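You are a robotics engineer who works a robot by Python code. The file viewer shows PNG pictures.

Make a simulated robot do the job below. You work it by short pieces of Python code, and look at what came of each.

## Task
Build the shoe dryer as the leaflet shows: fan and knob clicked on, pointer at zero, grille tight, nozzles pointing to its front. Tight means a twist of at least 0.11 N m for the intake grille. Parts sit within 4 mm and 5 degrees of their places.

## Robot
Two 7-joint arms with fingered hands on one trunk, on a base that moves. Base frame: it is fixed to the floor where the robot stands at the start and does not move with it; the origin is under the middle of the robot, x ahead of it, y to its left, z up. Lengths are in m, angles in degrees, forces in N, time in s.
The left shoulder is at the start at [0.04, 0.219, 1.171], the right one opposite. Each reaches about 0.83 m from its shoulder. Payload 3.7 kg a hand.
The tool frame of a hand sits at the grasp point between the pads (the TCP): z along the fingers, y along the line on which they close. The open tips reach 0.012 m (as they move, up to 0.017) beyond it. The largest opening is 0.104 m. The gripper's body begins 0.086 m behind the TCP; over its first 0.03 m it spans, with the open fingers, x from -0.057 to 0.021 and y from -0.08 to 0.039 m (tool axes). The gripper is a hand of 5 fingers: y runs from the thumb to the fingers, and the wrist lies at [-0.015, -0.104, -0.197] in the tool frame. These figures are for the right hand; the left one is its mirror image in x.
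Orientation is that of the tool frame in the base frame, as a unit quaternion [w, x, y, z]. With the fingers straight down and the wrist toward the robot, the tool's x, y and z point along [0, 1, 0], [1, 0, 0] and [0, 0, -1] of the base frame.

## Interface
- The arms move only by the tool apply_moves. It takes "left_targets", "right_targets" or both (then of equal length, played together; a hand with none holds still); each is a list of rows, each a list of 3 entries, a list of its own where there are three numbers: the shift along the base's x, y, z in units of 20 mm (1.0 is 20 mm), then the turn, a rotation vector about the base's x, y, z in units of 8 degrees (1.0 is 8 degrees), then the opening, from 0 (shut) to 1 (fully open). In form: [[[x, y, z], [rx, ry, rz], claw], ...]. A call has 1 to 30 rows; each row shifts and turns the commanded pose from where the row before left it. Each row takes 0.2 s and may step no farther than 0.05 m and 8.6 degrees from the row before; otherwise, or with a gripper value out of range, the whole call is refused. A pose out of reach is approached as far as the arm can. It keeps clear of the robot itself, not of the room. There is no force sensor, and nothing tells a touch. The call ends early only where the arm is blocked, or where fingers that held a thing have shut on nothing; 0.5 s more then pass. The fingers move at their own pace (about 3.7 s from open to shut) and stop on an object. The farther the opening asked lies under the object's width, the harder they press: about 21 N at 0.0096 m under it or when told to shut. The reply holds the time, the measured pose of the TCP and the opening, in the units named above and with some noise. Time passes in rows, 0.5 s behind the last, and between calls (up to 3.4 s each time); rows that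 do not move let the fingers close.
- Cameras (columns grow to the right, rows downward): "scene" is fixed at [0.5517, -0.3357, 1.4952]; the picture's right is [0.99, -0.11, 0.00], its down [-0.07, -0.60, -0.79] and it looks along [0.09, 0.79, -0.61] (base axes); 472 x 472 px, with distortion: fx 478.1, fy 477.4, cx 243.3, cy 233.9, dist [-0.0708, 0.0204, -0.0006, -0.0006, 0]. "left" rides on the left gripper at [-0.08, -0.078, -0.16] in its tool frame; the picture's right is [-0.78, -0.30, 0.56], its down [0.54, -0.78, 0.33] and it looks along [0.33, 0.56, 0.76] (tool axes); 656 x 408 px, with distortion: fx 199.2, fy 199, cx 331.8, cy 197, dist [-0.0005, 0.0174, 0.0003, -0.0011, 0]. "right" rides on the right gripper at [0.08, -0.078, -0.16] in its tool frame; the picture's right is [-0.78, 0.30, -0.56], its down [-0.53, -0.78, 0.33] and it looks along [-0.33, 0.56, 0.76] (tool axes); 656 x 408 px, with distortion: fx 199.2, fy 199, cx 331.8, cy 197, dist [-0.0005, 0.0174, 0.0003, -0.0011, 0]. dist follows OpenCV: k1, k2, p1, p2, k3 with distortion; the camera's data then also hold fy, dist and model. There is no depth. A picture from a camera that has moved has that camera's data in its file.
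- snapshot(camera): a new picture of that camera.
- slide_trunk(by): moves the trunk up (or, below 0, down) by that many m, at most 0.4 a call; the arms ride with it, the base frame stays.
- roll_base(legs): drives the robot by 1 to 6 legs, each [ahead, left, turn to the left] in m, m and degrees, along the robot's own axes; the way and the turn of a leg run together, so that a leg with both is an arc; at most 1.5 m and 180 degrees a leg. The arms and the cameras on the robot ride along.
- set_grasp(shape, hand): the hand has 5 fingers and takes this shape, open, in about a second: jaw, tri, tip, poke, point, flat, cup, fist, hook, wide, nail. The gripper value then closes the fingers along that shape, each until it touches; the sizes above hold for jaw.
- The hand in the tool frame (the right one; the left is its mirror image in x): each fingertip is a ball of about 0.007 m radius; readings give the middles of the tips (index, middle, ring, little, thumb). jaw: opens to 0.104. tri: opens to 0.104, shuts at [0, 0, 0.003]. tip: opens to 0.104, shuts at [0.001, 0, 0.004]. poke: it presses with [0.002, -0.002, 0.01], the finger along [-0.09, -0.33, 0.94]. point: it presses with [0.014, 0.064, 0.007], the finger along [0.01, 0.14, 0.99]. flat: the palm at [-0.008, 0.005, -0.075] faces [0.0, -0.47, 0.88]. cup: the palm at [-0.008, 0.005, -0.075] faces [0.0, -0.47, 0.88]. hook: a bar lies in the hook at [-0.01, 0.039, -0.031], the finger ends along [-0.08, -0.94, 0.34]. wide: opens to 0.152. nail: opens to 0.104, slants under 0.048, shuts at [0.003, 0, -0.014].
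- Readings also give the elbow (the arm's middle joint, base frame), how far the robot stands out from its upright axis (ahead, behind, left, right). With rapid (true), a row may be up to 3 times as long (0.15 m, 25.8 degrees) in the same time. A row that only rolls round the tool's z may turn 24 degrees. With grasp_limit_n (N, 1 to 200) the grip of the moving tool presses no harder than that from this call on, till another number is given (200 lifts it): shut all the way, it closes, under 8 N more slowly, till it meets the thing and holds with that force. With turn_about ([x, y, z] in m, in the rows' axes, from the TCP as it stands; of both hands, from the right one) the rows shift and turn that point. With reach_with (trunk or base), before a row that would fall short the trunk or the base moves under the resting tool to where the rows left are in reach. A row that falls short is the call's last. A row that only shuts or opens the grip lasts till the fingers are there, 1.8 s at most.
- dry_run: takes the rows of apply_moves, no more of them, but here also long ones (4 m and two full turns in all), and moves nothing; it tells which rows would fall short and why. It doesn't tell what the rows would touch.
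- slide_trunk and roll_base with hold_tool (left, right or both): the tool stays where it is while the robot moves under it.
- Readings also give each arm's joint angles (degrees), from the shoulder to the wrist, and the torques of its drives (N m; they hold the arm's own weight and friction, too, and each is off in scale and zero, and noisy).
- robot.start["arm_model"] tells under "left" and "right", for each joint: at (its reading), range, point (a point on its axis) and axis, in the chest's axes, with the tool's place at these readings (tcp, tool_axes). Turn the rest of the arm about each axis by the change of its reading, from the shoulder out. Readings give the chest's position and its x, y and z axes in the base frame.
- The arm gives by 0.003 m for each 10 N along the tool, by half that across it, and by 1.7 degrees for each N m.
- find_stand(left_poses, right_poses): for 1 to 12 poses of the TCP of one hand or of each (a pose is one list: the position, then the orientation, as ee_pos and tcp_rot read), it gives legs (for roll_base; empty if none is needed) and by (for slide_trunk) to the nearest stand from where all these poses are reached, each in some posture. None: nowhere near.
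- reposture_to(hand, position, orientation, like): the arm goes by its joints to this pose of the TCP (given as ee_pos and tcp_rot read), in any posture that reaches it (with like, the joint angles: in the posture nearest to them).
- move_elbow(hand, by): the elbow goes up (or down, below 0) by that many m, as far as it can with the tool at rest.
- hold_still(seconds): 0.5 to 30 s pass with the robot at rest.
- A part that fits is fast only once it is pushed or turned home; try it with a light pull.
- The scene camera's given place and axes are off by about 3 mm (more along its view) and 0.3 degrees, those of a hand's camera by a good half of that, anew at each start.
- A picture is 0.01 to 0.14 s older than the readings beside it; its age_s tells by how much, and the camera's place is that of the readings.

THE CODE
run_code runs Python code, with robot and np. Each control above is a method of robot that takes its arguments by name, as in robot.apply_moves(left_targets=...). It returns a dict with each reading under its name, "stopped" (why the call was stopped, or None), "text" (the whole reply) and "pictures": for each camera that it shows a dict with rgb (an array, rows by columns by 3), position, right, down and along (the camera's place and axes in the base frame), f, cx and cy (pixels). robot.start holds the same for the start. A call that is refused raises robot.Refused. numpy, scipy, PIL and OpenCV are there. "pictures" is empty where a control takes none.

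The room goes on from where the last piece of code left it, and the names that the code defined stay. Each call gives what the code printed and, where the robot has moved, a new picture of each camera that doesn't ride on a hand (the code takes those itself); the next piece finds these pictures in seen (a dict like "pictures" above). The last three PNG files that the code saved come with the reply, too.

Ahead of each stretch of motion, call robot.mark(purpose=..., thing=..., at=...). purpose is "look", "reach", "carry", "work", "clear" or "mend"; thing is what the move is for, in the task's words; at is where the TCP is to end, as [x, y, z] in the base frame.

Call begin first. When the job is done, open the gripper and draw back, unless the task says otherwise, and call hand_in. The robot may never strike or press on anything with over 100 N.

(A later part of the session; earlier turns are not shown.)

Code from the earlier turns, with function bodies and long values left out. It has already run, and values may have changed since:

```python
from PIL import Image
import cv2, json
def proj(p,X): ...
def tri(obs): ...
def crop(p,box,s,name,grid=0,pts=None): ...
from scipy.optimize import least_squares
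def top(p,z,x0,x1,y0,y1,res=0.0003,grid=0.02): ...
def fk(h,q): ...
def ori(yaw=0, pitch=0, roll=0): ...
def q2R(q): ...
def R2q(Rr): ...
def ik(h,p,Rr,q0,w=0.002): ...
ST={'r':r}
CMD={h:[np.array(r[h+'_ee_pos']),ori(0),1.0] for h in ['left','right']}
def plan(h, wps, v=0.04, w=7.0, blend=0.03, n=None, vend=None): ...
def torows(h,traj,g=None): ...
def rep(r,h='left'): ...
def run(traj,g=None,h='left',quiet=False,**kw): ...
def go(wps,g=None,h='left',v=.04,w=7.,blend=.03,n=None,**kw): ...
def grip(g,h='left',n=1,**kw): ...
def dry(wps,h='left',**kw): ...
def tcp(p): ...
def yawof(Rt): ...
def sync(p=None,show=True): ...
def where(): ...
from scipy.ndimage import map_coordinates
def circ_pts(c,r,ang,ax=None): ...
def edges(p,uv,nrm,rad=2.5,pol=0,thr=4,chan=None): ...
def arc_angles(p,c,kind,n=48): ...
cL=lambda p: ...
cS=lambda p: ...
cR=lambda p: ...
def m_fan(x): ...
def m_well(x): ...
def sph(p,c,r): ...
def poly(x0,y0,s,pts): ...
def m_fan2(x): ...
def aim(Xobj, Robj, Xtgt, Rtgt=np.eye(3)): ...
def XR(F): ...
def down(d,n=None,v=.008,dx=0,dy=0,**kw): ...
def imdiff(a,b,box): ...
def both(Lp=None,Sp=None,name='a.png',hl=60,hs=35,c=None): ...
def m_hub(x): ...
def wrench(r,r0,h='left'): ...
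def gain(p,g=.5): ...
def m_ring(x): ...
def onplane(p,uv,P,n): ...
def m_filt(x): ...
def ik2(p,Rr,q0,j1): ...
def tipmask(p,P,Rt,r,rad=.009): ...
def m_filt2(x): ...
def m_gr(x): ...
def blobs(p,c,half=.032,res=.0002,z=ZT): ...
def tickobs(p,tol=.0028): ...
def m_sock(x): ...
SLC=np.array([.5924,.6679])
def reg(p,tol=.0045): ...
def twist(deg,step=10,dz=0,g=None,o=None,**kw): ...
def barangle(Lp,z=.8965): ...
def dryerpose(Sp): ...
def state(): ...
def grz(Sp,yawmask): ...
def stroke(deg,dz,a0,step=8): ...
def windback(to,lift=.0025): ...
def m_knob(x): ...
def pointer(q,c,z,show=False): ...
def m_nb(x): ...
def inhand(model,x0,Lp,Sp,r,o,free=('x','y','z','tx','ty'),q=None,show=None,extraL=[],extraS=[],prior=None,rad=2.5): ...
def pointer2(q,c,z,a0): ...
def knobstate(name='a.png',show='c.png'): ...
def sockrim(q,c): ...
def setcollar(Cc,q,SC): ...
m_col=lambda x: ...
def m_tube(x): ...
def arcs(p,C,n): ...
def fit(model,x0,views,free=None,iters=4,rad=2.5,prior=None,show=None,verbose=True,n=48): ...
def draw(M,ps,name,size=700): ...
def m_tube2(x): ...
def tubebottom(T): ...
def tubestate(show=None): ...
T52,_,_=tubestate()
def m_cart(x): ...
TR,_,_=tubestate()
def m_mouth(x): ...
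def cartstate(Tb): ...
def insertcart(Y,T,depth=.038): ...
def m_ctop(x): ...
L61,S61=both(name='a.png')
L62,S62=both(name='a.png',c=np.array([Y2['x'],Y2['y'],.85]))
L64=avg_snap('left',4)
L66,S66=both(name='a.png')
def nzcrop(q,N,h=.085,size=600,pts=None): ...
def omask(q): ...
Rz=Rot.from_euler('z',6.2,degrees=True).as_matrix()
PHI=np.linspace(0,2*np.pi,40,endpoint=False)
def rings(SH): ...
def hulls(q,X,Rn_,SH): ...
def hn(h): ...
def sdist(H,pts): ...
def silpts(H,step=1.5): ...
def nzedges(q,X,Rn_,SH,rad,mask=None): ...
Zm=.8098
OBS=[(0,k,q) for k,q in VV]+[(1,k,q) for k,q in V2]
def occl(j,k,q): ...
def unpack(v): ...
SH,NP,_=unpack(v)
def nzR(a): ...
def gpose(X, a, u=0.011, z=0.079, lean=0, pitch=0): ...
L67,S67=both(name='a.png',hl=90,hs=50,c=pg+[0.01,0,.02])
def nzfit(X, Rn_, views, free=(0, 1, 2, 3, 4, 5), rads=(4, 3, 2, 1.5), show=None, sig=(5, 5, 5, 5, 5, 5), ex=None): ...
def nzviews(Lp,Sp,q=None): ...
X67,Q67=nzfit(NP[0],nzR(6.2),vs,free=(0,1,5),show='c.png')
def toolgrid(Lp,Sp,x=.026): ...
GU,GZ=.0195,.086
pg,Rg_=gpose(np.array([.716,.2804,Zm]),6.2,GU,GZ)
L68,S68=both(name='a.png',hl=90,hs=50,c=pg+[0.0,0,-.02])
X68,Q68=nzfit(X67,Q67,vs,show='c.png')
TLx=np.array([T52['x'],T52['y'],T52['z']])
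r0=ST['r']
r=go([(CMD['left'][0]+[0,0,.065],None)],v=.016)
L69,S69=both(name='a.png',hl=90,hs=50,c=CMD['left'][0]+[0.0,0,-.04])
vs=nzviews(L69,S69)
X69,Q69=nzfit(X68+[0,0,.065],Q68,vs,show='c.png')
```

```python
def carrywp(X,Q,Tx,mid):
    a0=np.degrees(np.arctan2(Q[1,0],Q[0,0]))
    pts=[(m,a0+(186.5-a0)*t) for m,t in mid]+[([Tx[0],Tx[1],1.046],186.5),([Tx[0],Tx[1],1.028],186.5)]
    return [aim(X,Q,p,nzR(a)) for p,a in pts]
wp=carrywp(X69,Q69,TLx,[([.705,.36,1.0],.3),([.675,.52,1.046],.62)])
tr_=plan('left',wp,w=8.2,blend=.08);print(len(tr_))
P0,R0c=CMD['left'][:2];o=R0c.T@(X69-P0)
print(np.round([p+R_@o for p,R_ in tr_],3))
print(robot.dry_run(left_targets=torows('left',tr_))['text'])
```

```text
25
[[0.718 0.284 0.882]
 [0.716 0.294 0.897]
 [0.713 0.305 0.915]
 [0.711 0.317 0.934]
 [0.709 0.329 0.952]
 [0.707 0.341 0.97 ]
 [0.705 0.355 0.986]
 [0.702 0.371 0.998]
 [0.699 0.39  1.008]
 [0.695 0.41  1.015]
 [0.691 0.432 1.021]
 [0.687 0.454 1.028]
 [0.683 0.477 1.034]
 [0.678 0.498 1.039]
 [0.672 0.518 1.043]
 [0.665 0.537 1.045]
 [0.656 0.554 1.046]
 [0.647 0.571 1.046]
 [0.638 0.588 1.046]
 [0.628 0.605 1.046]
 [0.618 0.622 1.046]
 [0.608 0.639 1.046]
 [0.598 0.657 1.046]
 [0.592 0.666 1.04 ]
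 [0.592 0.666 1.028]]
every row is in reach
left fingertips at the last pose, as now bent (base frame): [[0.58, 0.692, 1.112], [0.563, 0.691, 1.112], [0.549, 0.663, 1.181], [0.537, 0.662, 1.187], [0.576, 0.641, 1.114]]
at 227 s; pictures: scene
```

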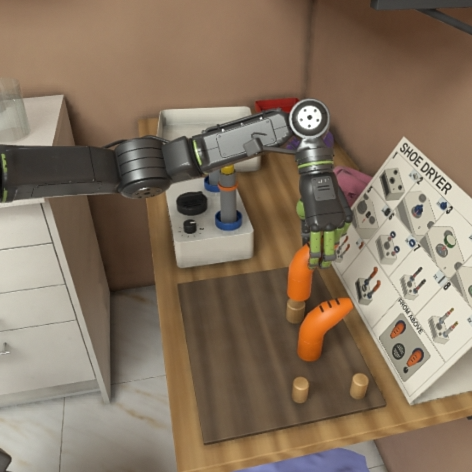

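```python
r=run(tr_)
L70,S70=both(name='a.png',hl=90,hs=50,c=CMD['left'][0]+[0.0,0,-.06])
Image.fromarray(cv2.resize(L70['rgb'],None,fx=2,fy=2,interpolation=cv2.INTER_CUBIC)).save('b.png')
def carried(X,Q,La_,Lb_):
    Pa,Ra=tcp(La_);Pb,Rb=tcp(Lb_);D=Rb@Ra.T;return Pb+D@(X-Pa),D@Q
vs=nzviews(L70,S70)
X70,Q70=nzfit(*carried(X69,Q69,L69,L70),vs,show='c.png');where()
```

```text
t 232.7 stopped None pos [0.5748 0.6675 1.1164] err mm [ 0.1  0.4 -0.8] rot err [0.01 0.2  0.01] w 0.0339
   q [97.5, 69.4, -70.5, 72.5, 45.2, -114.5, 79.8] tq [11.05, -2.82, 5.27, -0.28, -0.7, -0.18, 0.11] chest [0.1337, 0.0507, 1.1661]
   tips [[-0.008, 0.0238, 0.0036], [0.0084, 0.0231, 0.0031], [0.025, -0.0036, -0.0655], [0.0367, -0.0047, -0.0717], [0.0013, -0.0266, 0.0027]]
base [0.5903 0.6683 1.0275] dir 179.4 lean deg [ 1.9 -1.4] res 0.43 [59, 92]
tcp [0.5731 0.6684 1.1165] off mm [-1.6  1.2 -0.7] rot [-0.05  0.1  -0.05]
at 233 s; pictures: scene, a.png, b.png, c.png
```

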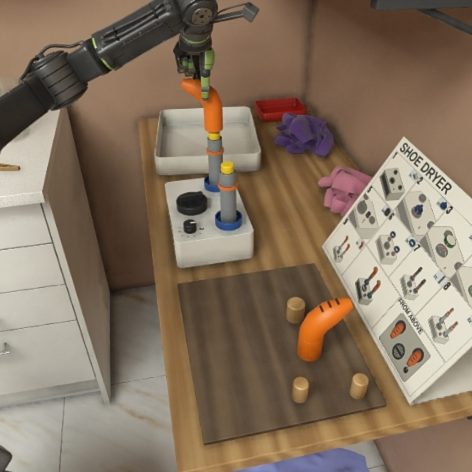

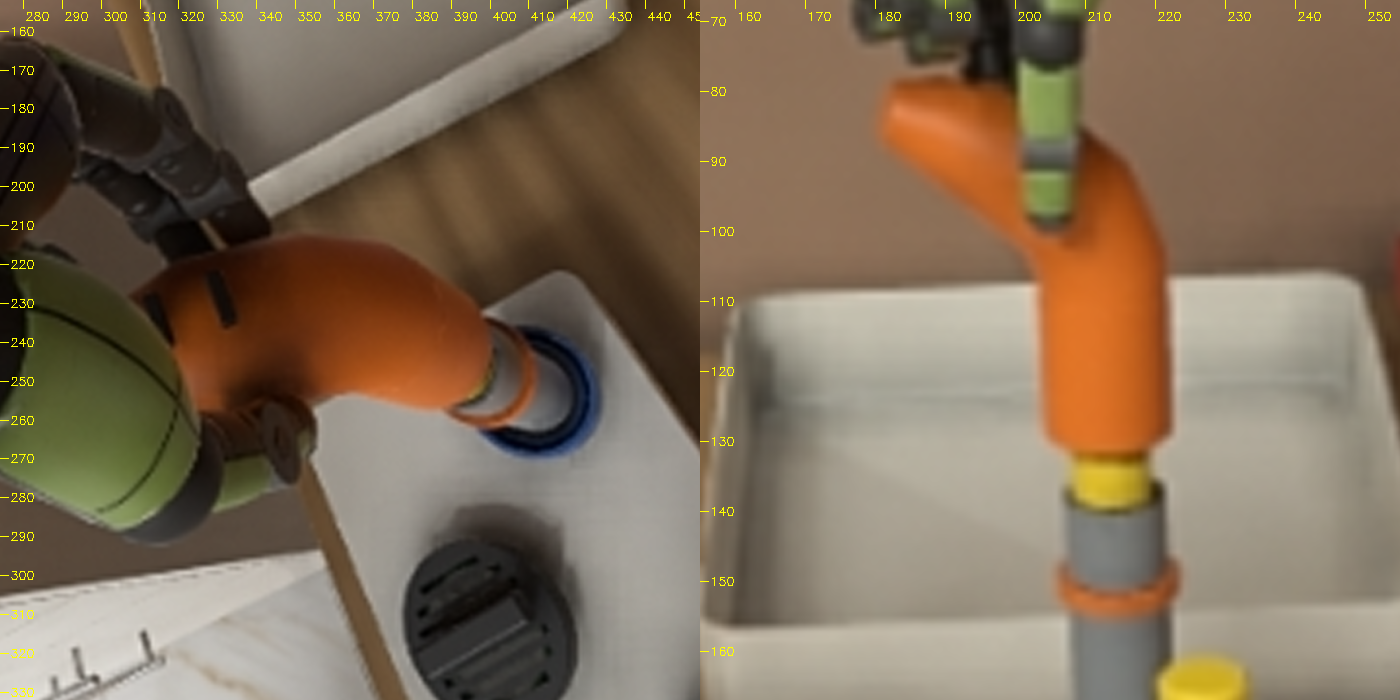

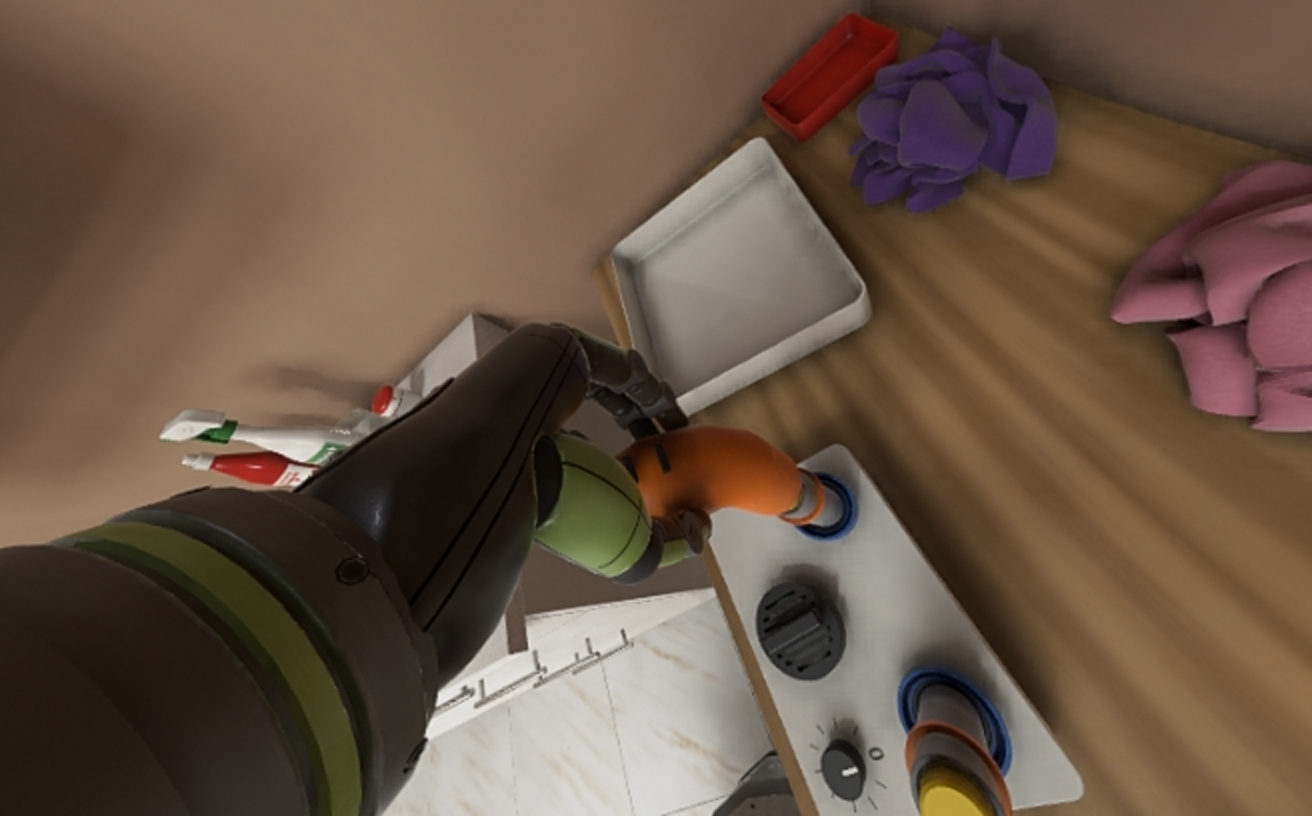

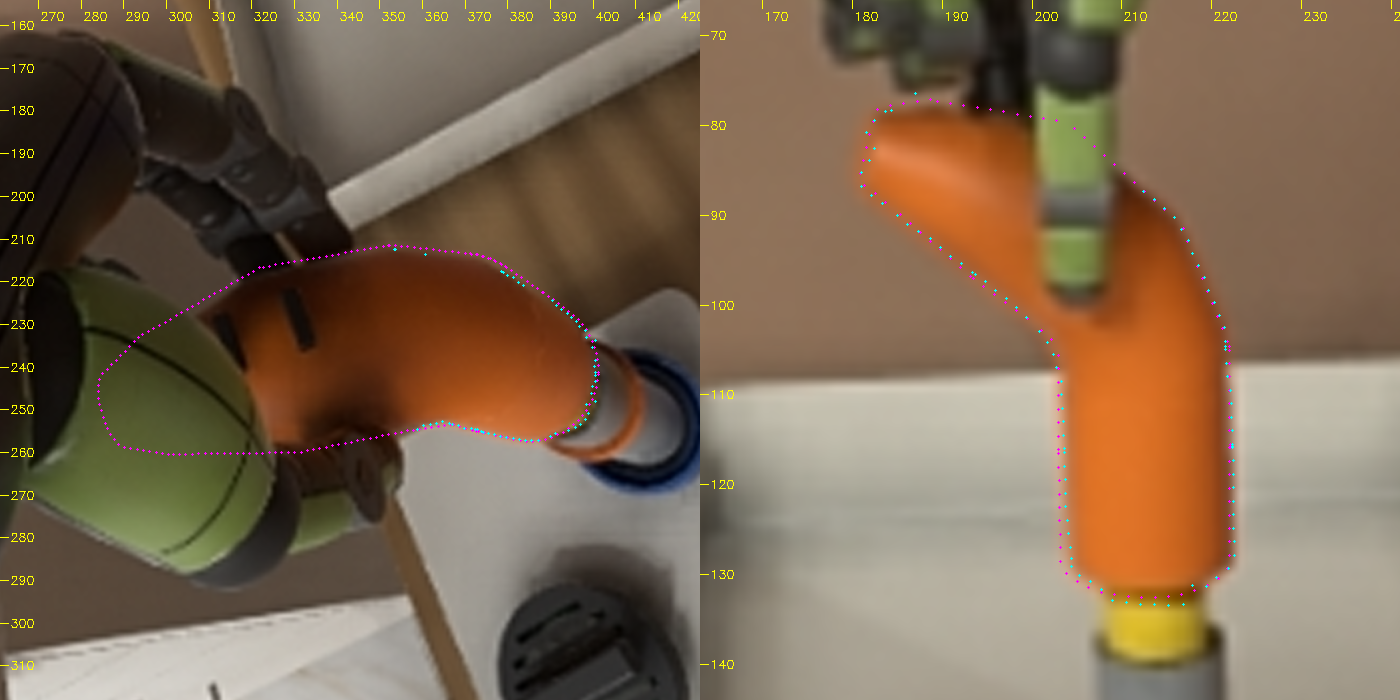

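```python
SLT=np.array([[.013,0,.107],[.0263,0,.114],[.0396,0,.1184]])
def slatobs(q,X,Q,k,half=.0075):
    # centre line of a dark slat: two points (ends) from the darkness-weighted moments
    e=proj(q,X+(SLT[k]+np.array([[0,-half,0],[0,half,0]]))@Q.T);c=e.mean(0);d=e[1]-e[0];Ln=np.linalg.norm(d);d/=Ln
    im=q['rgb'].astype(float);ch=im[...,0]-.7*im[...,2]
    for it in range(4):
        n=np.array([-d[1],d[0]]);a=np.arange(-Ln*.5-3,Ln*.5+3.01,.25);w_=max(2.6,Ln*.3);b=np.linspace(-w_,w_,31);A_,B_=np.meshgrid(a-a.mean(),b,indexing='ij')
        P=c+A_[...,None]*d+B_[...,None]*n;v=map_coordinates(ch,[P[...,1],P[...,0]],order=3)
        bd=np.zeros(v.shape,bool);bd[:,:2]=bd[:,-2:]=True
        F_=np.stack([np.ones_like(A_),A_,B_,A_*B_,A_**2],-1);bg=F_@np.linalg.lstsq(F_[bd],v[bd],rcond=None)[0]
        w=1-v/np.maximum(bg,5);w=np.clip((w/np.percentile(w,97)-.3)/.4,0,1)
        c=(P*w[...,None]).sum((0,1))/w.sum();D=(P-c).reshape(-1,2);C=(D*w.reshape(-1,1)).T@D/w.sum();ev,V_=np.linalg.eigh(C);d=V_[:,1]*np.sign(V_[:,1]@d)
    return c,d,np.sqrt(12*ev[1])/Ln*2*half
def slatres(q,X,Q,k,ob):
    e=proj(q,X+(SLT[k]+np.array([[0,-.007,0],[0,.007,0]]))@Q.T);d=e[1]-e[0];d/=np.linalg.norm(d)
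    return np.r_[e.mean(0)-ob[0],np.degrees(d[0]*ob[1][1]-d[1]*ob[1][0])]
# slat places from views in which the nozzle stood on the mat
DS=[]
for j,k,q in [o for o in OBS if o[1] in('L57','L58','L15','L16','L3','L66','L53','L54')]+[(0,'L67',cL(L67))]:
    m=occl(j,k,q)
    Xf,Qf=nzfit(NP[j],nzR(6.2),[(q,m)],free=(0,1,2),sig=(2,2,2,5,5,5))
    for s_i in (0,1):
        ob=slatobs(q,Xf,Qf,s_i);DS.append((q,Xf,Qf,s_i,ob));print('   ',k,j,s_i,np.round(slatres(q,Xf,Qf,s_i,ob),2),round(ob[2],4))
for s_i in (0,1):
    def f(v):
        SLT[s_i]=[v[0]*1e-3,0,v[1]*1e-3];return np.concatenate([slatres(*d)[:2] for d in DS if d[3]==s_i])
    s=least_squares(f,SLT[s_i,[0,2]]*1e3,loss='soft_l1',f_scale=.3);f(s.x);print(SLT[s_i],np.round(s.fun,1))
for Lp,(X,Q) in [(L68,(X68,Q68)),(L69,(X69,Q69)),(L70,carried(X69,Q69,L69,L70))]:
    ob=slatobs(cL(Lp),X,Q,0);print(ob,slatres(cL(Lp),X,Q,0,ob))
Image.fromarray(np.hstack([crop(gain(x,.7),(295,185,435,295),5,None,10,silpts(hulls(cL(L69),X69,Q69,SH))[0]) for x in (L69,L70)])).save('a.png')
```

```text
base [0.7157 0.2796 0.8085] dir 6.2 lean deg [0. 0.] res 0.15 [127]
    L66 0 0 [-0.48 -0.34  0.62] 0.0139
    L66 0 1 [-0.65  0.06 -1.36] 0.0169
base [0.7154 0.2811 0.8095] dir 6.2 lean deg [0. 0.] res 0.15 [168]
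    L57 0 0 [-0.72 -0.5  -0.93] 0.0137
    L57 0 1 [-0.58 -0.63 -0.41] 0.0137
base [0.715  0.2802 0.809 ] dir 6.2 lean deg [0. 0.] res 0.15 [194]
    L58 0 0 [-0.48 -0.57 -1.  ] 0.014
    L58 0 1 [-0.39 -0.7  -1.24] 0.0138
base [0.7134 0.2816 0.8089] dir 6.2 lean deg [0. 0.] res 0.18 [215]
    L15 0 0 [-1.07 -0.65 -0.44] 0.0143
    L15 0 1 [-0.88 -0.99 -1.3 ] 0.0144
base [0.7139 0.2796 0.8099] dir 6.2 lean deg [0. 0.] res 0.19 [216]
    L16 0 0 [-1.47 -0.82 -1.04] 0.0146
    L16 0 1 [-2.02  0.65 -4.83] 0.0168
base [0.7139 0.2809 0.8097] dir 6.2 lean deg [0. 0.] res 0.12 [158]
    L3 0 0 [ 0.07 -0.07 -0.96] 0.0131
    L3 0 1 [0.16 0.02 0.17] 0.0128
base [0.724  0.1959 0.8099] dir 6.2 lean deg [0. 0.] res 0.14 [160]
    L53 1 0 [-0.75 -0.75 -0.74] 0.0137
    L53 1 1 [-0.52 -0.86  2.58] 0.0147
base [0.7248 0.1953 0.8104] dir 6.2 lean deg [0. 0.] res 0.17 [177]
    L54 1 0 [-0.81 -1.02 -1.42] 0.014
    L54 1 1 [-0.5  -1.28  2.95] 0.0153
base [0.7246 0.1952 0.8087] dir 6.2 lean deg [0. 0.] res 0.13 [140]
    L66 1 0 [-0.54 -0.18  3.16] 0.0155
    L66 1 1 [-0.44 -0.19 -2.07] 0.0153
base [0.7173 0.28   0.8086] dir 6.2 lean deg [0. 0.] res 0.13 [114]
    L67 0 0 [-0.61  0.35 -0.6 ] 0.0137
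    L67 0 1 [-0.68  0.1   1.16] 0.0137
[0.0121 0.     0.1067] [ 0.1 -0.1 -0.   0.   0.3 -0.   0.1 -0.1 -0.1 -0.3  0.5  0.3 -0.1 -0.1 -0.1 -0.3  0.1 -0.   0.2  0. ]
[0.0252 0.     0.114 ] [-0.1  0.1  0.  -0.4  0.2 -0.5  0.2 -0.8 -0.8  0.6  0.4  0.2  0.1 -0.1  0.1 -0.4  0.3 -0.3  0.1 -0.4]
(array([330.4199, 229.1483]), array([0.3631, 0.9317]), np.float64(0.0141638362899032)) [ 0.1308  0.1276 -0.8774]
(array([330.9079, 229.0817]), array([0.3627, 0.9319]), np.float64(0.014315452184227572)) [ 0.6459 -0.0826  0.3601]
(array([331.03  , 228.5814]), array([0.3596, 0.9331]), np.float64(0.013728946430763691)) [0.5239 0.4176 0.5486]
at 233 s; pictures: a.png
```

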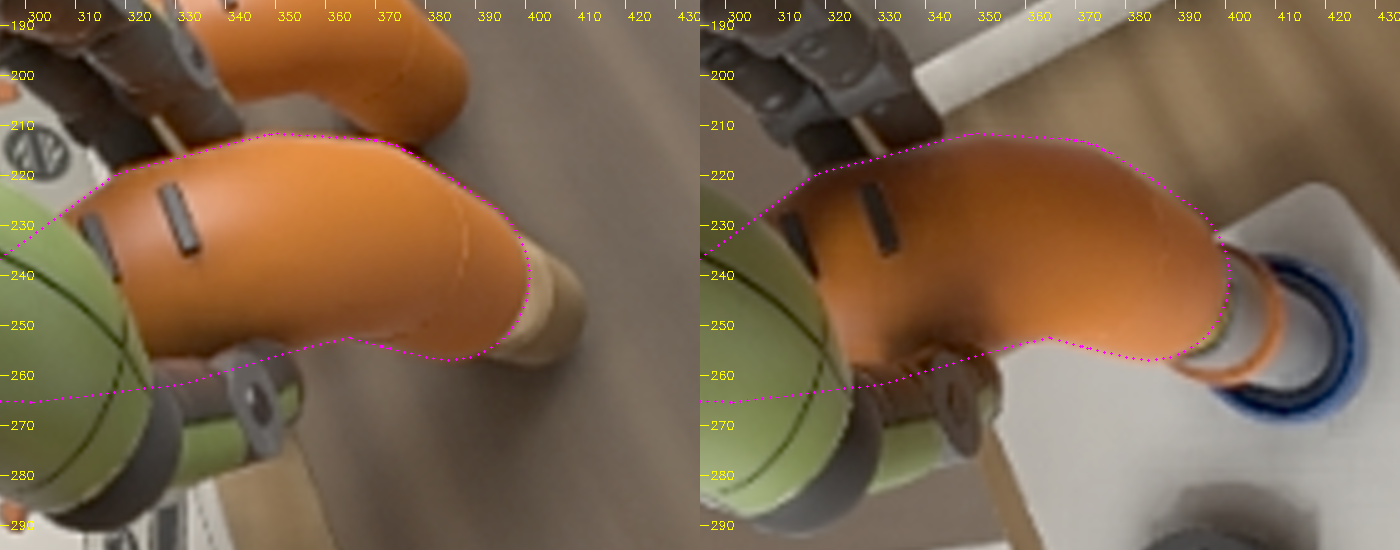

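```python
def nzedges(q,X,Rn_,SH,rad,mask=None):
    U,N_=silpts(hulls(q,X,Rn_,SH));im=q['rgb'].astype(float);Hh,Ww=im.shape[:2]
    t=np.arange(-rad-2.5,rad+2.51,.25);P=U[:,None]+N_[:,None]*t[None,:,None]
    pr=np.stack([map_coordinates(im[...,c],[P[...,1],P[...,0]],order=3,mode='nearest') for c in range(3)],-1)
    g=np.linalg.norm(pr[:,4:]-pr[:,:-4],axis=2);tt=t[2:-2];g2=np.where(abs(tt)<=rad,g,0);i=g2.argmax(1);k=np.arange(len(U))
    d=(g[k,i-1]-g[k,i+1])/(2*(g[k,i-1]-2*g[k,i]+g[k,i+1])-1e-9)
    e=U+N_*(tt[i]+np.clip(d,-1,1)*.25)[:,None]
    ci=pr[k,np.maximum(i+2-7,0)];co=pr[k,np.minimum(i+2+7,len(t)-1)]
    hue=lambda c:(c[:,0]-c[:,1])/(c[:,0]+10)
    ok=(g[k,i]>7)&(abs(tt[i])<rad-.1)&(hue(ci)>.3)&(hue(ci)-hue(co)>.1)&(e[:,0]>3)&(e[:,0]<Ww-4)&(e[:,1]>3)&(e[:,1]<Hh-4)
    if mask: ok&=~np.array([any(cv2.pointPolygonTest(np.array(m,np.float32),(float(u),float(v)),True)>=-1.5 for m in mask) for u,v in U])
    return e[ok]
def m_tb(x): return m_tube(x)[1:3]+m_tube2(x)[4:]
def regtube(q,Tb,X,Q):
    # shift the camera across its line of sight so that the tube lies at its nominal place
    Xt=XR(Tb)[0];mk=[cv2.convexHull((h+(h-h.mean(0))*.08).astype(np.float32)).reshape(-1,2) for h in hulls(q,X,Q,SH)]
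    T=fit(m_tb,Tb,[(q,mk)],free=['x','y','z'],prior={'x':.01,'y':.01,'z':.01},rad=2.5,iters=5,verbose=False)
    d=XR(T)[0]-Xt;l=Xt-q['position'];l/=np.linalg.norm(l);d-=l*(l@d);print('regtube',np.round(d*1e3,1))
    return {**q,'position':q['position']-d}
def nzstate(Lp,Sp,X,Q,Tb,show='c.png'):
    qL=regtube(cL(Lp),Tb,X,Q);qS=regtube(cS(Sp),Tb,X,Q)
    X=X+qL['position']-cL(Lp)['position']
    vs=nzviews(Lp,Sp,qL);vs[1]=(qS,vs[1][1]);ob=slatobs(qL,X,Q,0)
    ex=lambda X,Q:np.tile(slatres(qL,X,Q,0,ob)*[1,1,.25],12)
    nzfit(X,Q,vs[:1],rads=(2.5,2,1.5),ex=ex)
    X,Q=nzfit(X,Q,vs,rads=(2.5,2,1.5),show=show,ex=ex)
    print('nozzle - tube top',np.round((X-XR(Tb)[0])*1e3,1));draw(m_tb(Tb),[qL,qS],'b.png')
    return X,Q
X70,Q70=nzstate(L70,S70,*carried(X69,Q69,L69,L70),T52)
```

```text
regtube [-2.9 -1.6  0.3]
regtube [-0.4  0.   0. ]
base [0.5916 0.6706 1.0216] dir 186.2 lean deg [-0.9  1.3] res 0.17 [90]
base [0.5923 0.6692 1.0274] dir 186.2 lean deg [0.5 0.4] res 0.37 [94, 90]
nozzle - tube top [ 0.1  3.1 21.8]
at 233 s; pictures: c.png, b.png
```

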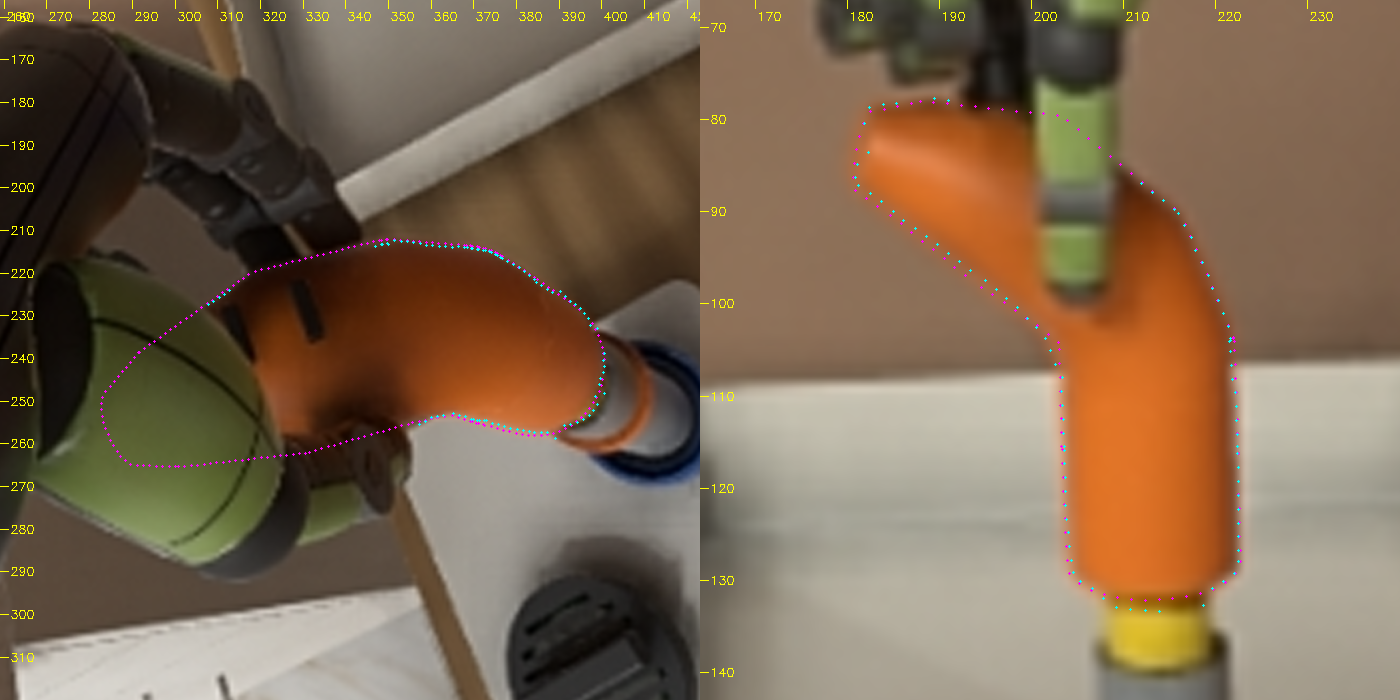

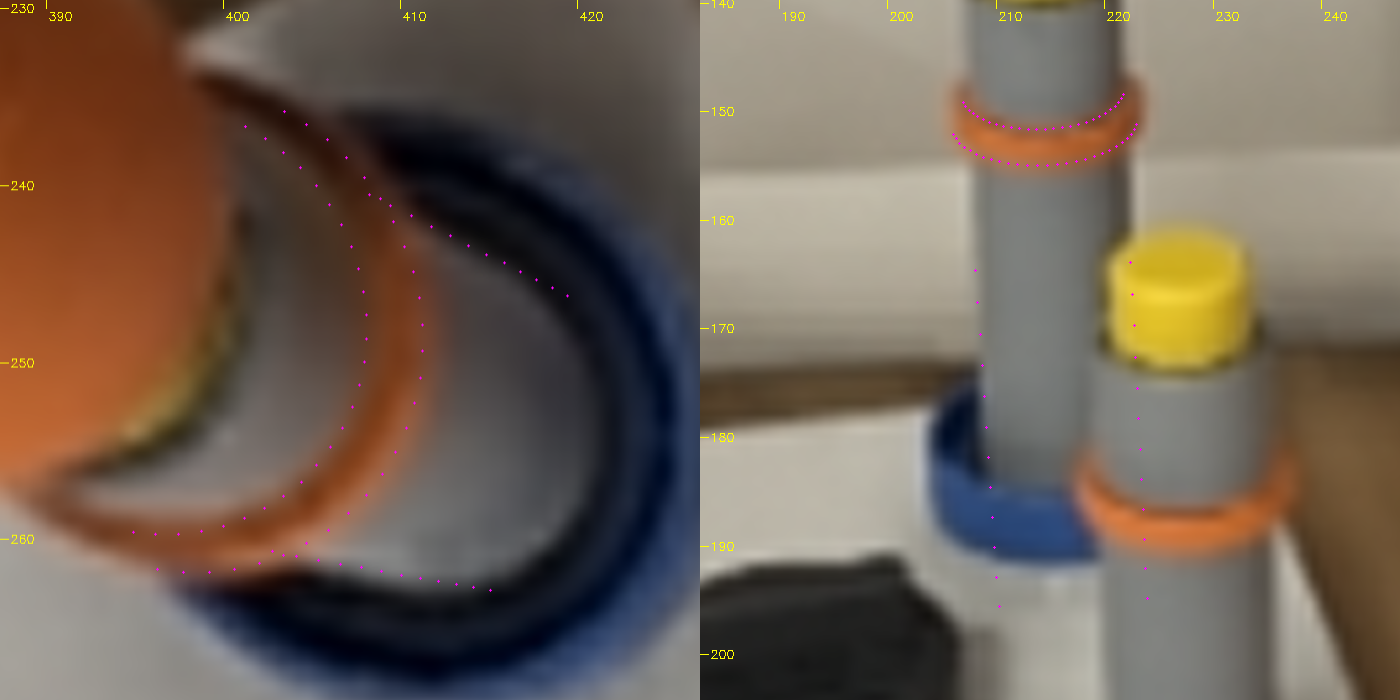

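```python
def m_tb(x):
    c,ax=XR(x)
    return m_tube(x)[1:3]+[dict(c=c-ax[:,2]*d,r=x['rb'],kind='sil',ax=ax,thr=5) for d in list(np.arange(.003,.02,.003))+list(np.arange(.05,.11,.008))]+[dict(c=c,r=x['ri'],kind='near',pol=1,ax=ax)]
qS=cS(S70);mR=[cv2.convexHull(np.vstack([proj(qS,circ_pts(np.array([TR['x'],TR['y'],z]),.022,PHI)) for z in(.9,1.021)]).astype(np.float32)).reshape(-1,2)]
S_free=S62
TLn=fit(m_tb,{**T52,'tx':0,'ty':0,'x':SLC[0],'y':SLC[1]},[(reg(L64),None),(reg(L66),None),(cS(S_free),mR)],free=['x','y','z','tx','ty'],iters=5,show='a.png')
TLv={**TLn,'tx':0,'ty':0}
X70,Q70=nzstate(L70,S70,*carried(X69,Q69,L69,L70),TLv)
```

```text
reg 9 [-1.  -0.8]
reg 9 [-0.5 -1.1]
{'x': 0.5921, 'y': 0.6653, 'z': 1.0055, 'tx': 0.0487, 'ty': -0.0206} med res 0.24 n 261
regtube [-2.7  0.7  0.8]
regtube [ 0.6 -0.5 -1.1]
base [0.5914 0.6683 1.0211] dir 186.2 lean deg [-0.9  1.3] res 0.17 [90]
base [0.5916 0.6671 1.0277] dir 185.9 lean deg [1.  0.1] res 0.38 [92, 95]
nozzle - tube top [-0.5  1.8 22.2]
at 233 s; pictures: a.png, c.png, b.png
```

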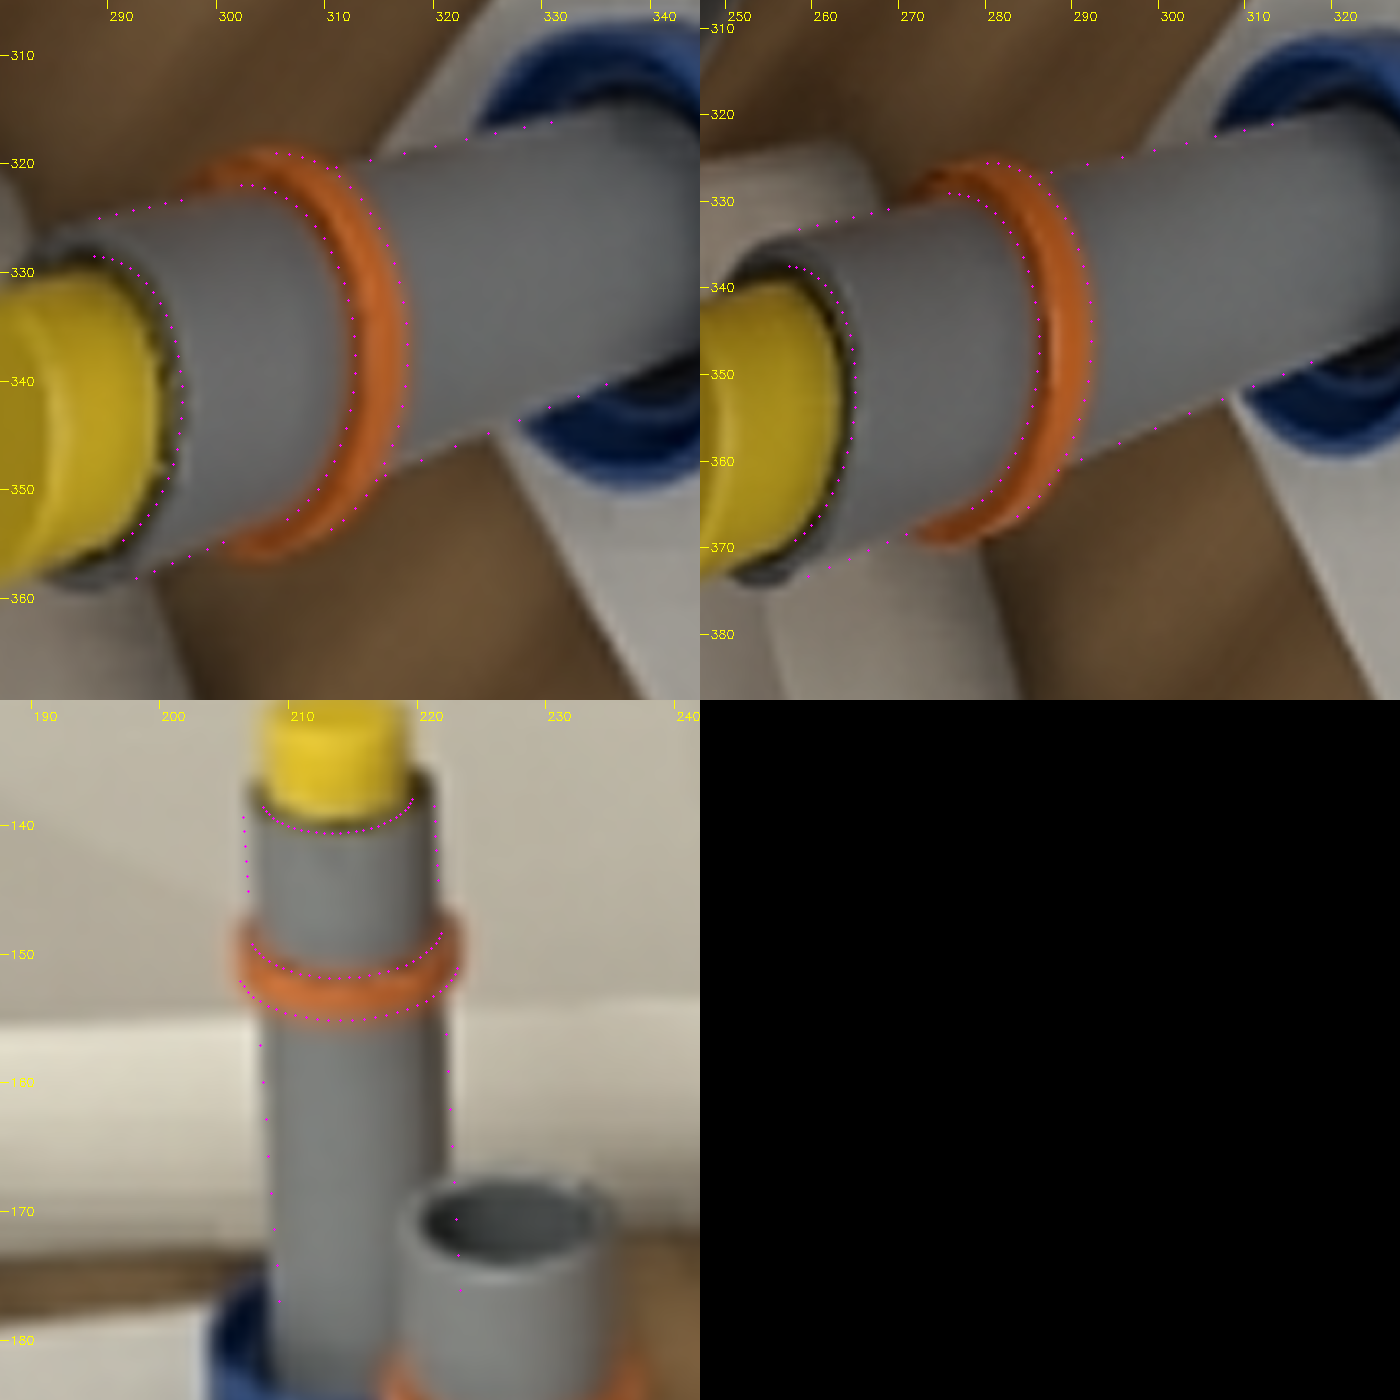

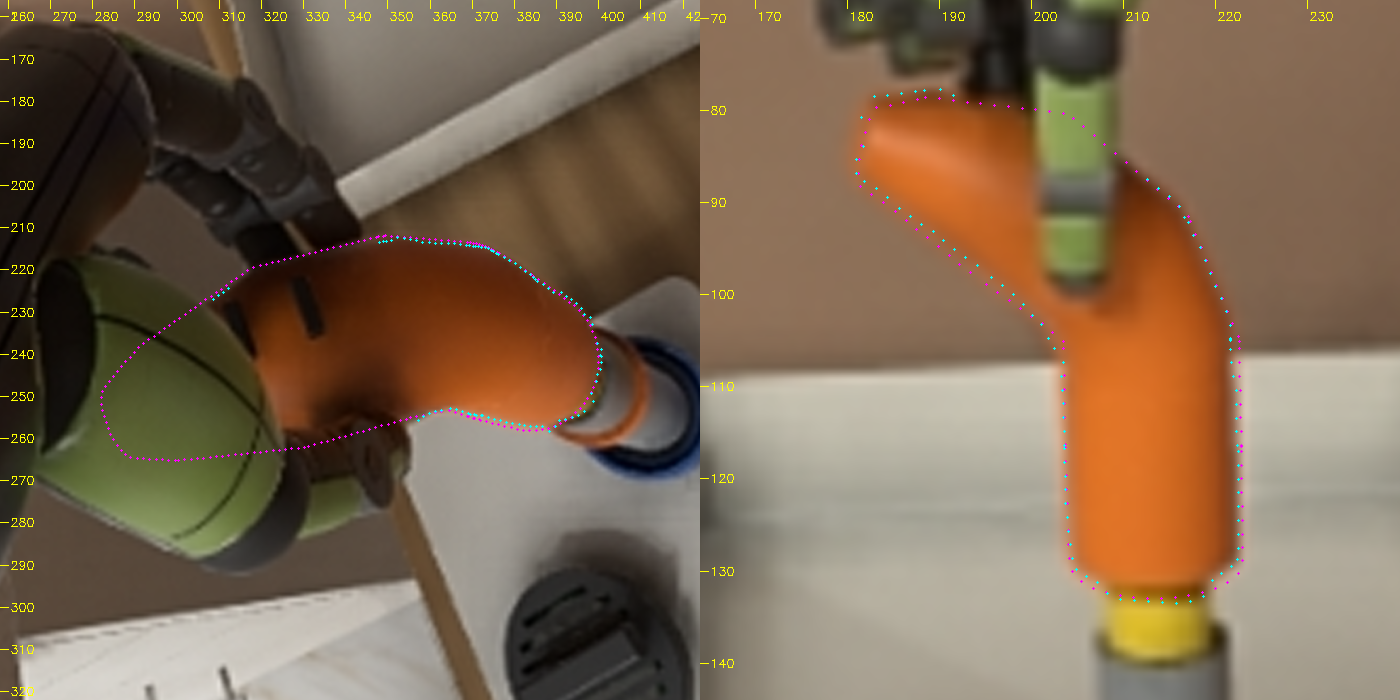

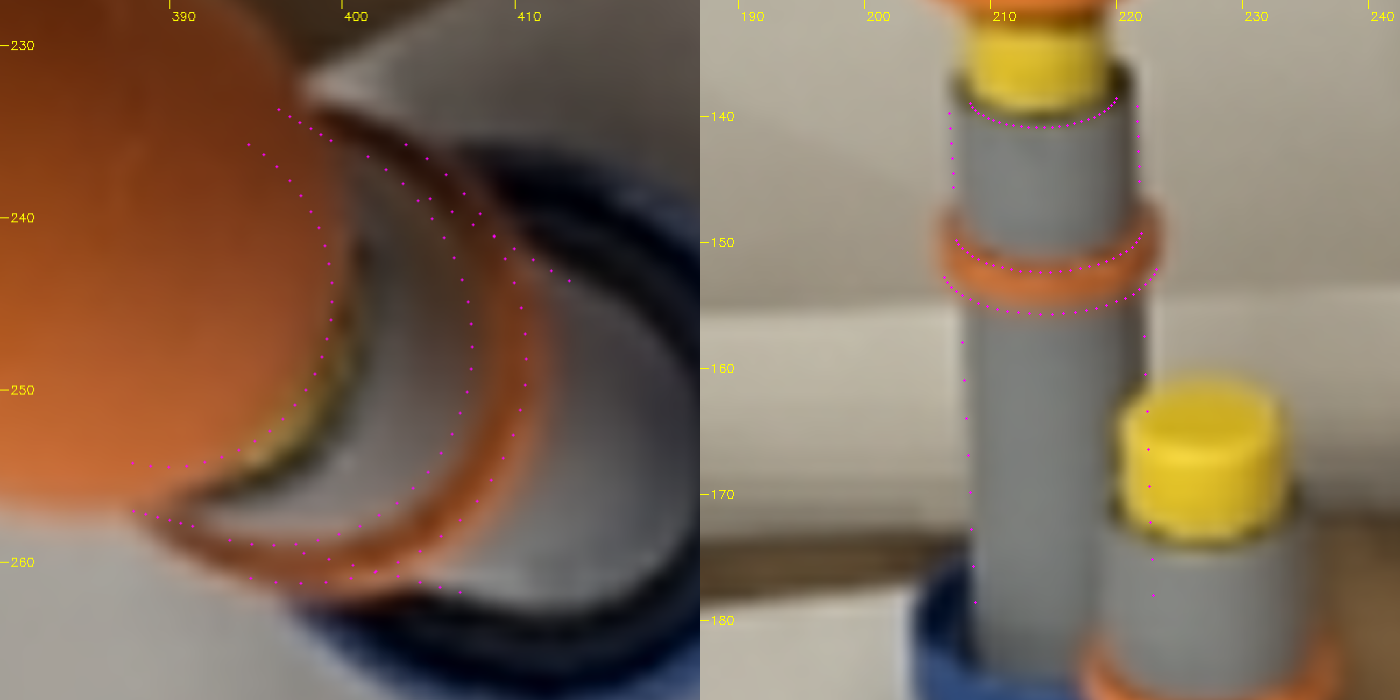

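```python
r=down(.018,dx=.0006,dy=-.0026)
def m_tb(x):
    c,ax=XR(x)
    return m_tube(x)[1:3]+[dict(c=c-ax[:,2]*d,r=x['rb'],kind='sil',ax=ax,thr=5) for d in list(np.arange(.003,.02,.003))+list(np.arange(.05,.11,.008))]
L71,S71=both(name='a.png',hl=35,hs=25,c=TLx)
TLm={**T52,'tx':.02,'ty':-.012,'rr':.0205,'r':.0172}
X71,Q71=nzstate(L71,S71,*carried(X69,Q69,L69,L71),TLm);where()
```

```text
t 234.0 stopped None pos [0.5751 0.6661 1.0974] err mm [-0.2  1.6 -1.8] rot err [0.01 0.2  0.01] w 0.0339
   q [94.9, 70.5, -70.4, 74.4, 46.3, -113.2, 82.1] tq [10.19, -2.01, 5.29, 0.25, -0.59, 0.06, 0.13] chest [0.1337, 0.0507, 1.1661]
   tips [[-0.008, 0.0238, 0.0036], [0.0084, 0.0231, 0.0031], [0.025, -0.0036, -0.0655], [0.0367, -0.0047, -0.0717], [0.0013, -0.0266, 0.0027]]
regtube [-3.6  0.3  1. ]
regtube [ 0.2 -0.1 -0.1]
base [0.5922 0.668  1.005 ] dir 186.1 lean deg [-0.5  0.8] res 0.16 [90]
base [0.5927 0.6668 1.0103] dir 186.0 lean deg [0.9 0. ] res 0.35 [91, 94]
nozzle - tube top [0.6 0.7 4.7]
tcp [0.5734 0.6672 1.1002] off mm [-1.8  2.7  0.9] rot [0.12 0.3  0.  ]
at 234 s; pictures: scene, a.png, c.png, b.png
```

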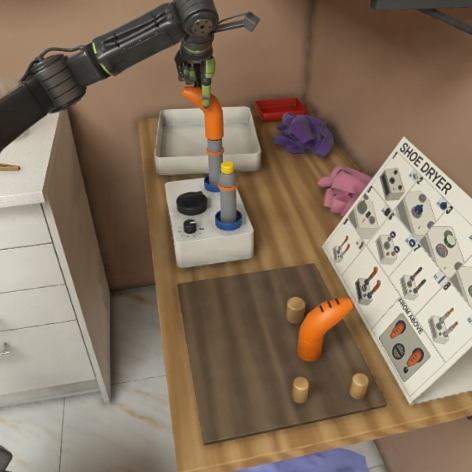

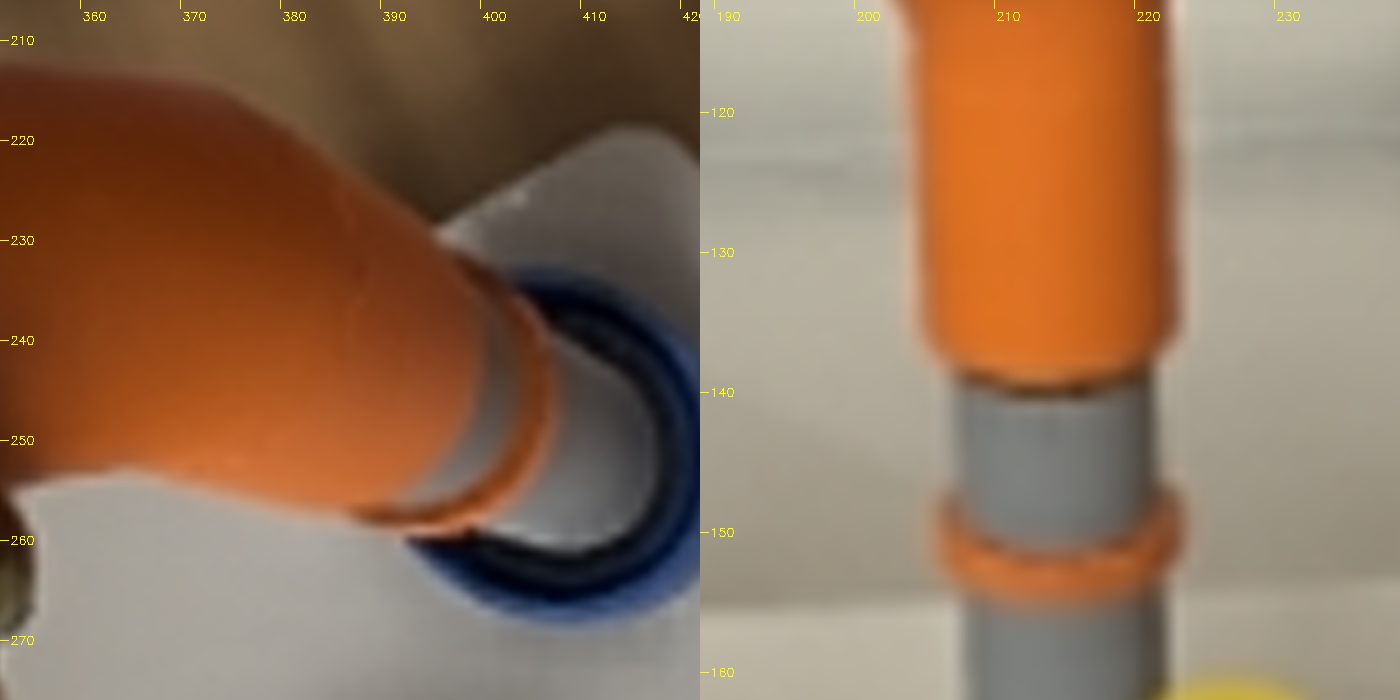

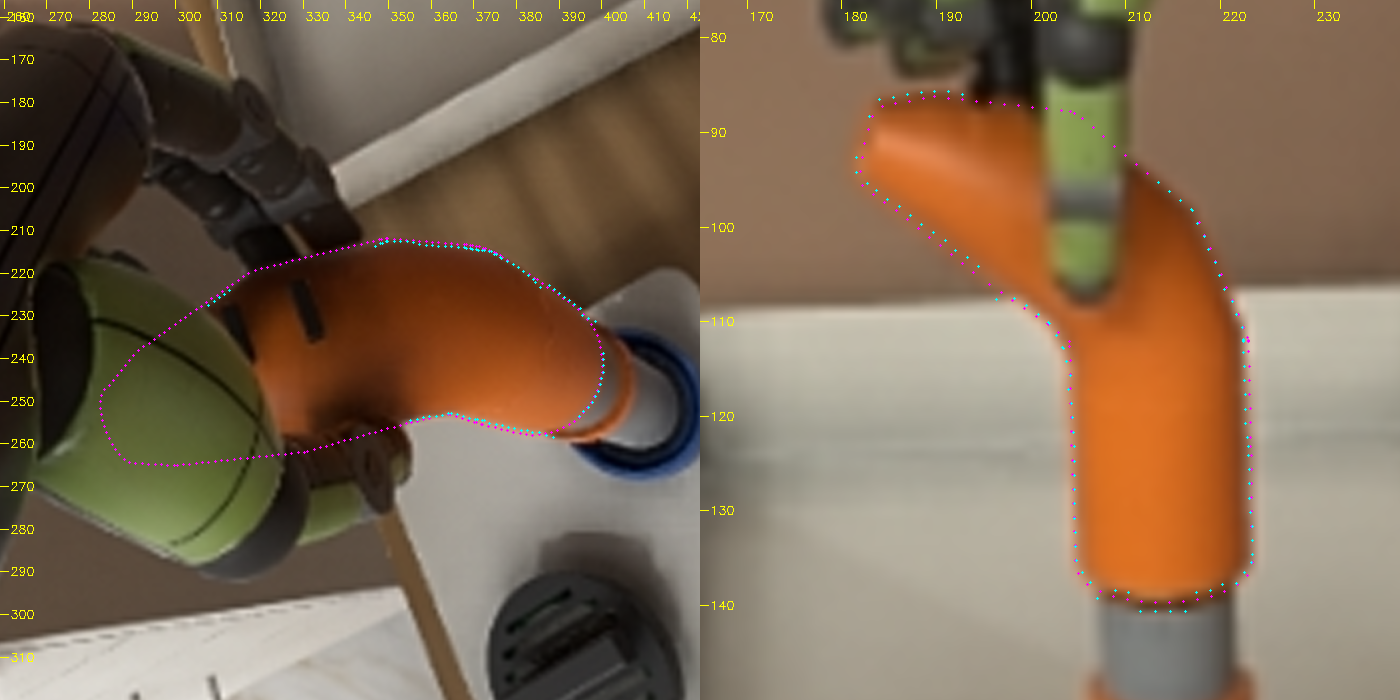

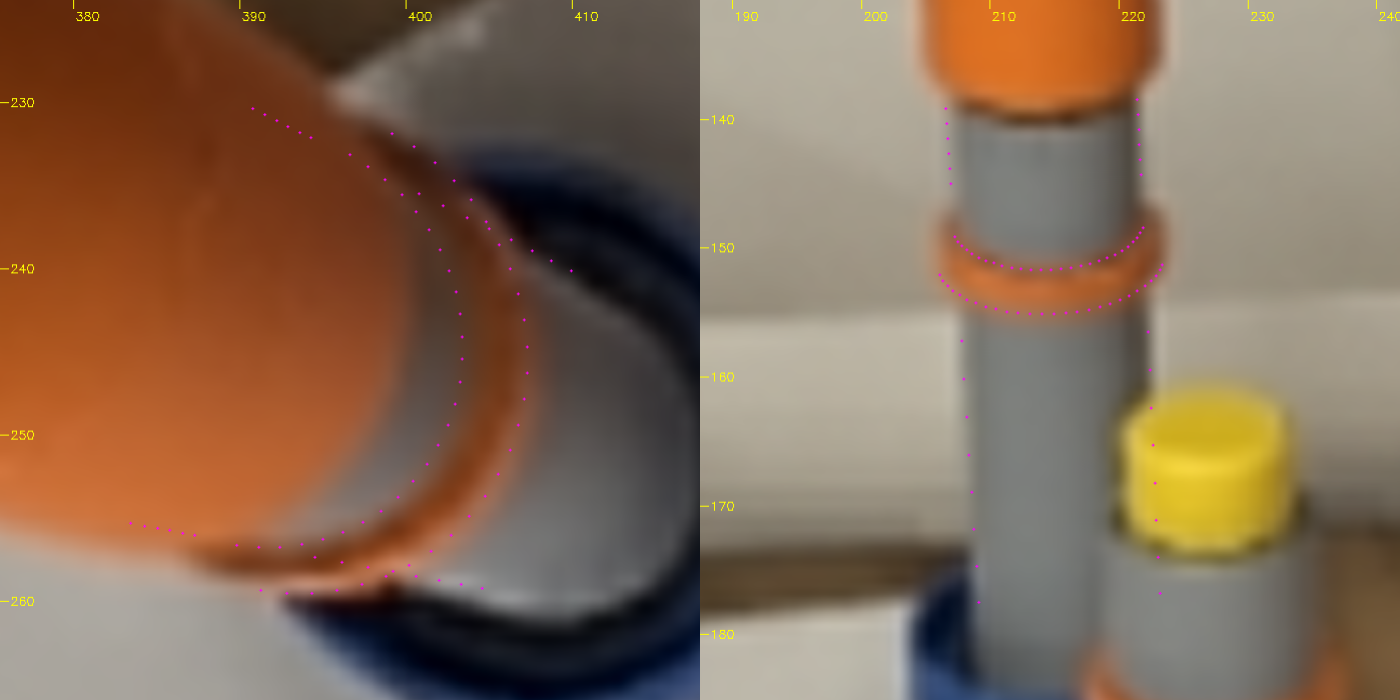

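```python
r0=ST['r'];p0=CMD['left'][0]+[-.0002,-.0008,0];R_=CMD['left'][1]
r=run([(p0-[0,0,k],R_) for k in [.002,.006,.011]]);P,_=where();f=wrench(r,r0);print(f)
r1=r
if P[2]-CMD['left'][0][2]<.003 and f[2]>-4:
    p0=CMD['left'][0]
    r=run([(p0-[0,0,k],R_) for k in [.005,.011,.016,.0195]]);where();print(wrench(r,r1))
L72,S72=both(name='a.png',hl=35,hs=25,c=TLx-[0,0,.02])
X72,Q72=nzstate(L72,S72,*carried(X69,Q69,L69,L72),TLm)
```

```text
t 234.9 stopped None pos [0.5751 0.6655 1.0875] err mm [ 0.   1.8 -0.7] rot err [0.01 0.2  0.01] w 0.0339
   q [93.2, 71.1, -70.4, 75.5, 47.0, -112.2, 83.5] tq [10.12, -1.35, 5.08, 0.42, -0.49, -0.05, 0.11] chest [0.1337, 0.0507, 1.1661]
   tips [[-0.008, 0.0238, 0.0036], [0.0084, 0.0231, 0.0031], [0.025, -0.0036, -0.0655], [0.0367, -0.0047, -0.0717], [0.0013, -0.0266, 0.0027]]
tcp [0.5738 0.6663 1.0878] off mm [-1.2  2.6 -0.4] rot [-0.02  0.16  0.09]
[-0.5 -0.2 -0.5]
t 236.0 stopped None pos [0.574  0.6638 1.0685] err mm [-1.1  0.1 -0.2] rot err [0.01 0.2  0.01] w 0.0339
   q [90.4, 72.3, -70.5, 77.3, 48.0, -110.5, 85.8] tq [9.83, -1.45, 4.94, 0.32, -0.62, -0.07, 0.17] chest [0.1337, 0.0507, 1.1661]
   tips [[-0.008, 0.0238, 0.0036], [0.0084, 0.0231, 0.0031], [0.025, -0.0036, -0.0655], [0.0367, -0.0047, -0.0717], [0.0001, -0.0259, 0.0036]]
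tcp [0.5738 0.6646 1.0691] off mm [-1.2  0.9  0.4] rot [-0.06  0.15  0.01]
[ 0.   0.7 -0.3]
regtube [-1.7 -3.1 -0.4]
regtube [-0.  -0.1 -0.2]
base [0.5924 0.6677 0.9744] dir 186.2 lean deg [-1.8  1.9] res 0.16 [96]
base [0.593  0.6664 0.9809] dir 186.6 lean deg [-0.1  0.8] res 0.32 [96, 79]
nozzle - tube top [  0.9   0.2 -24.7]
at 236 s; pictures: scene, a.png, c.png, b.png
```

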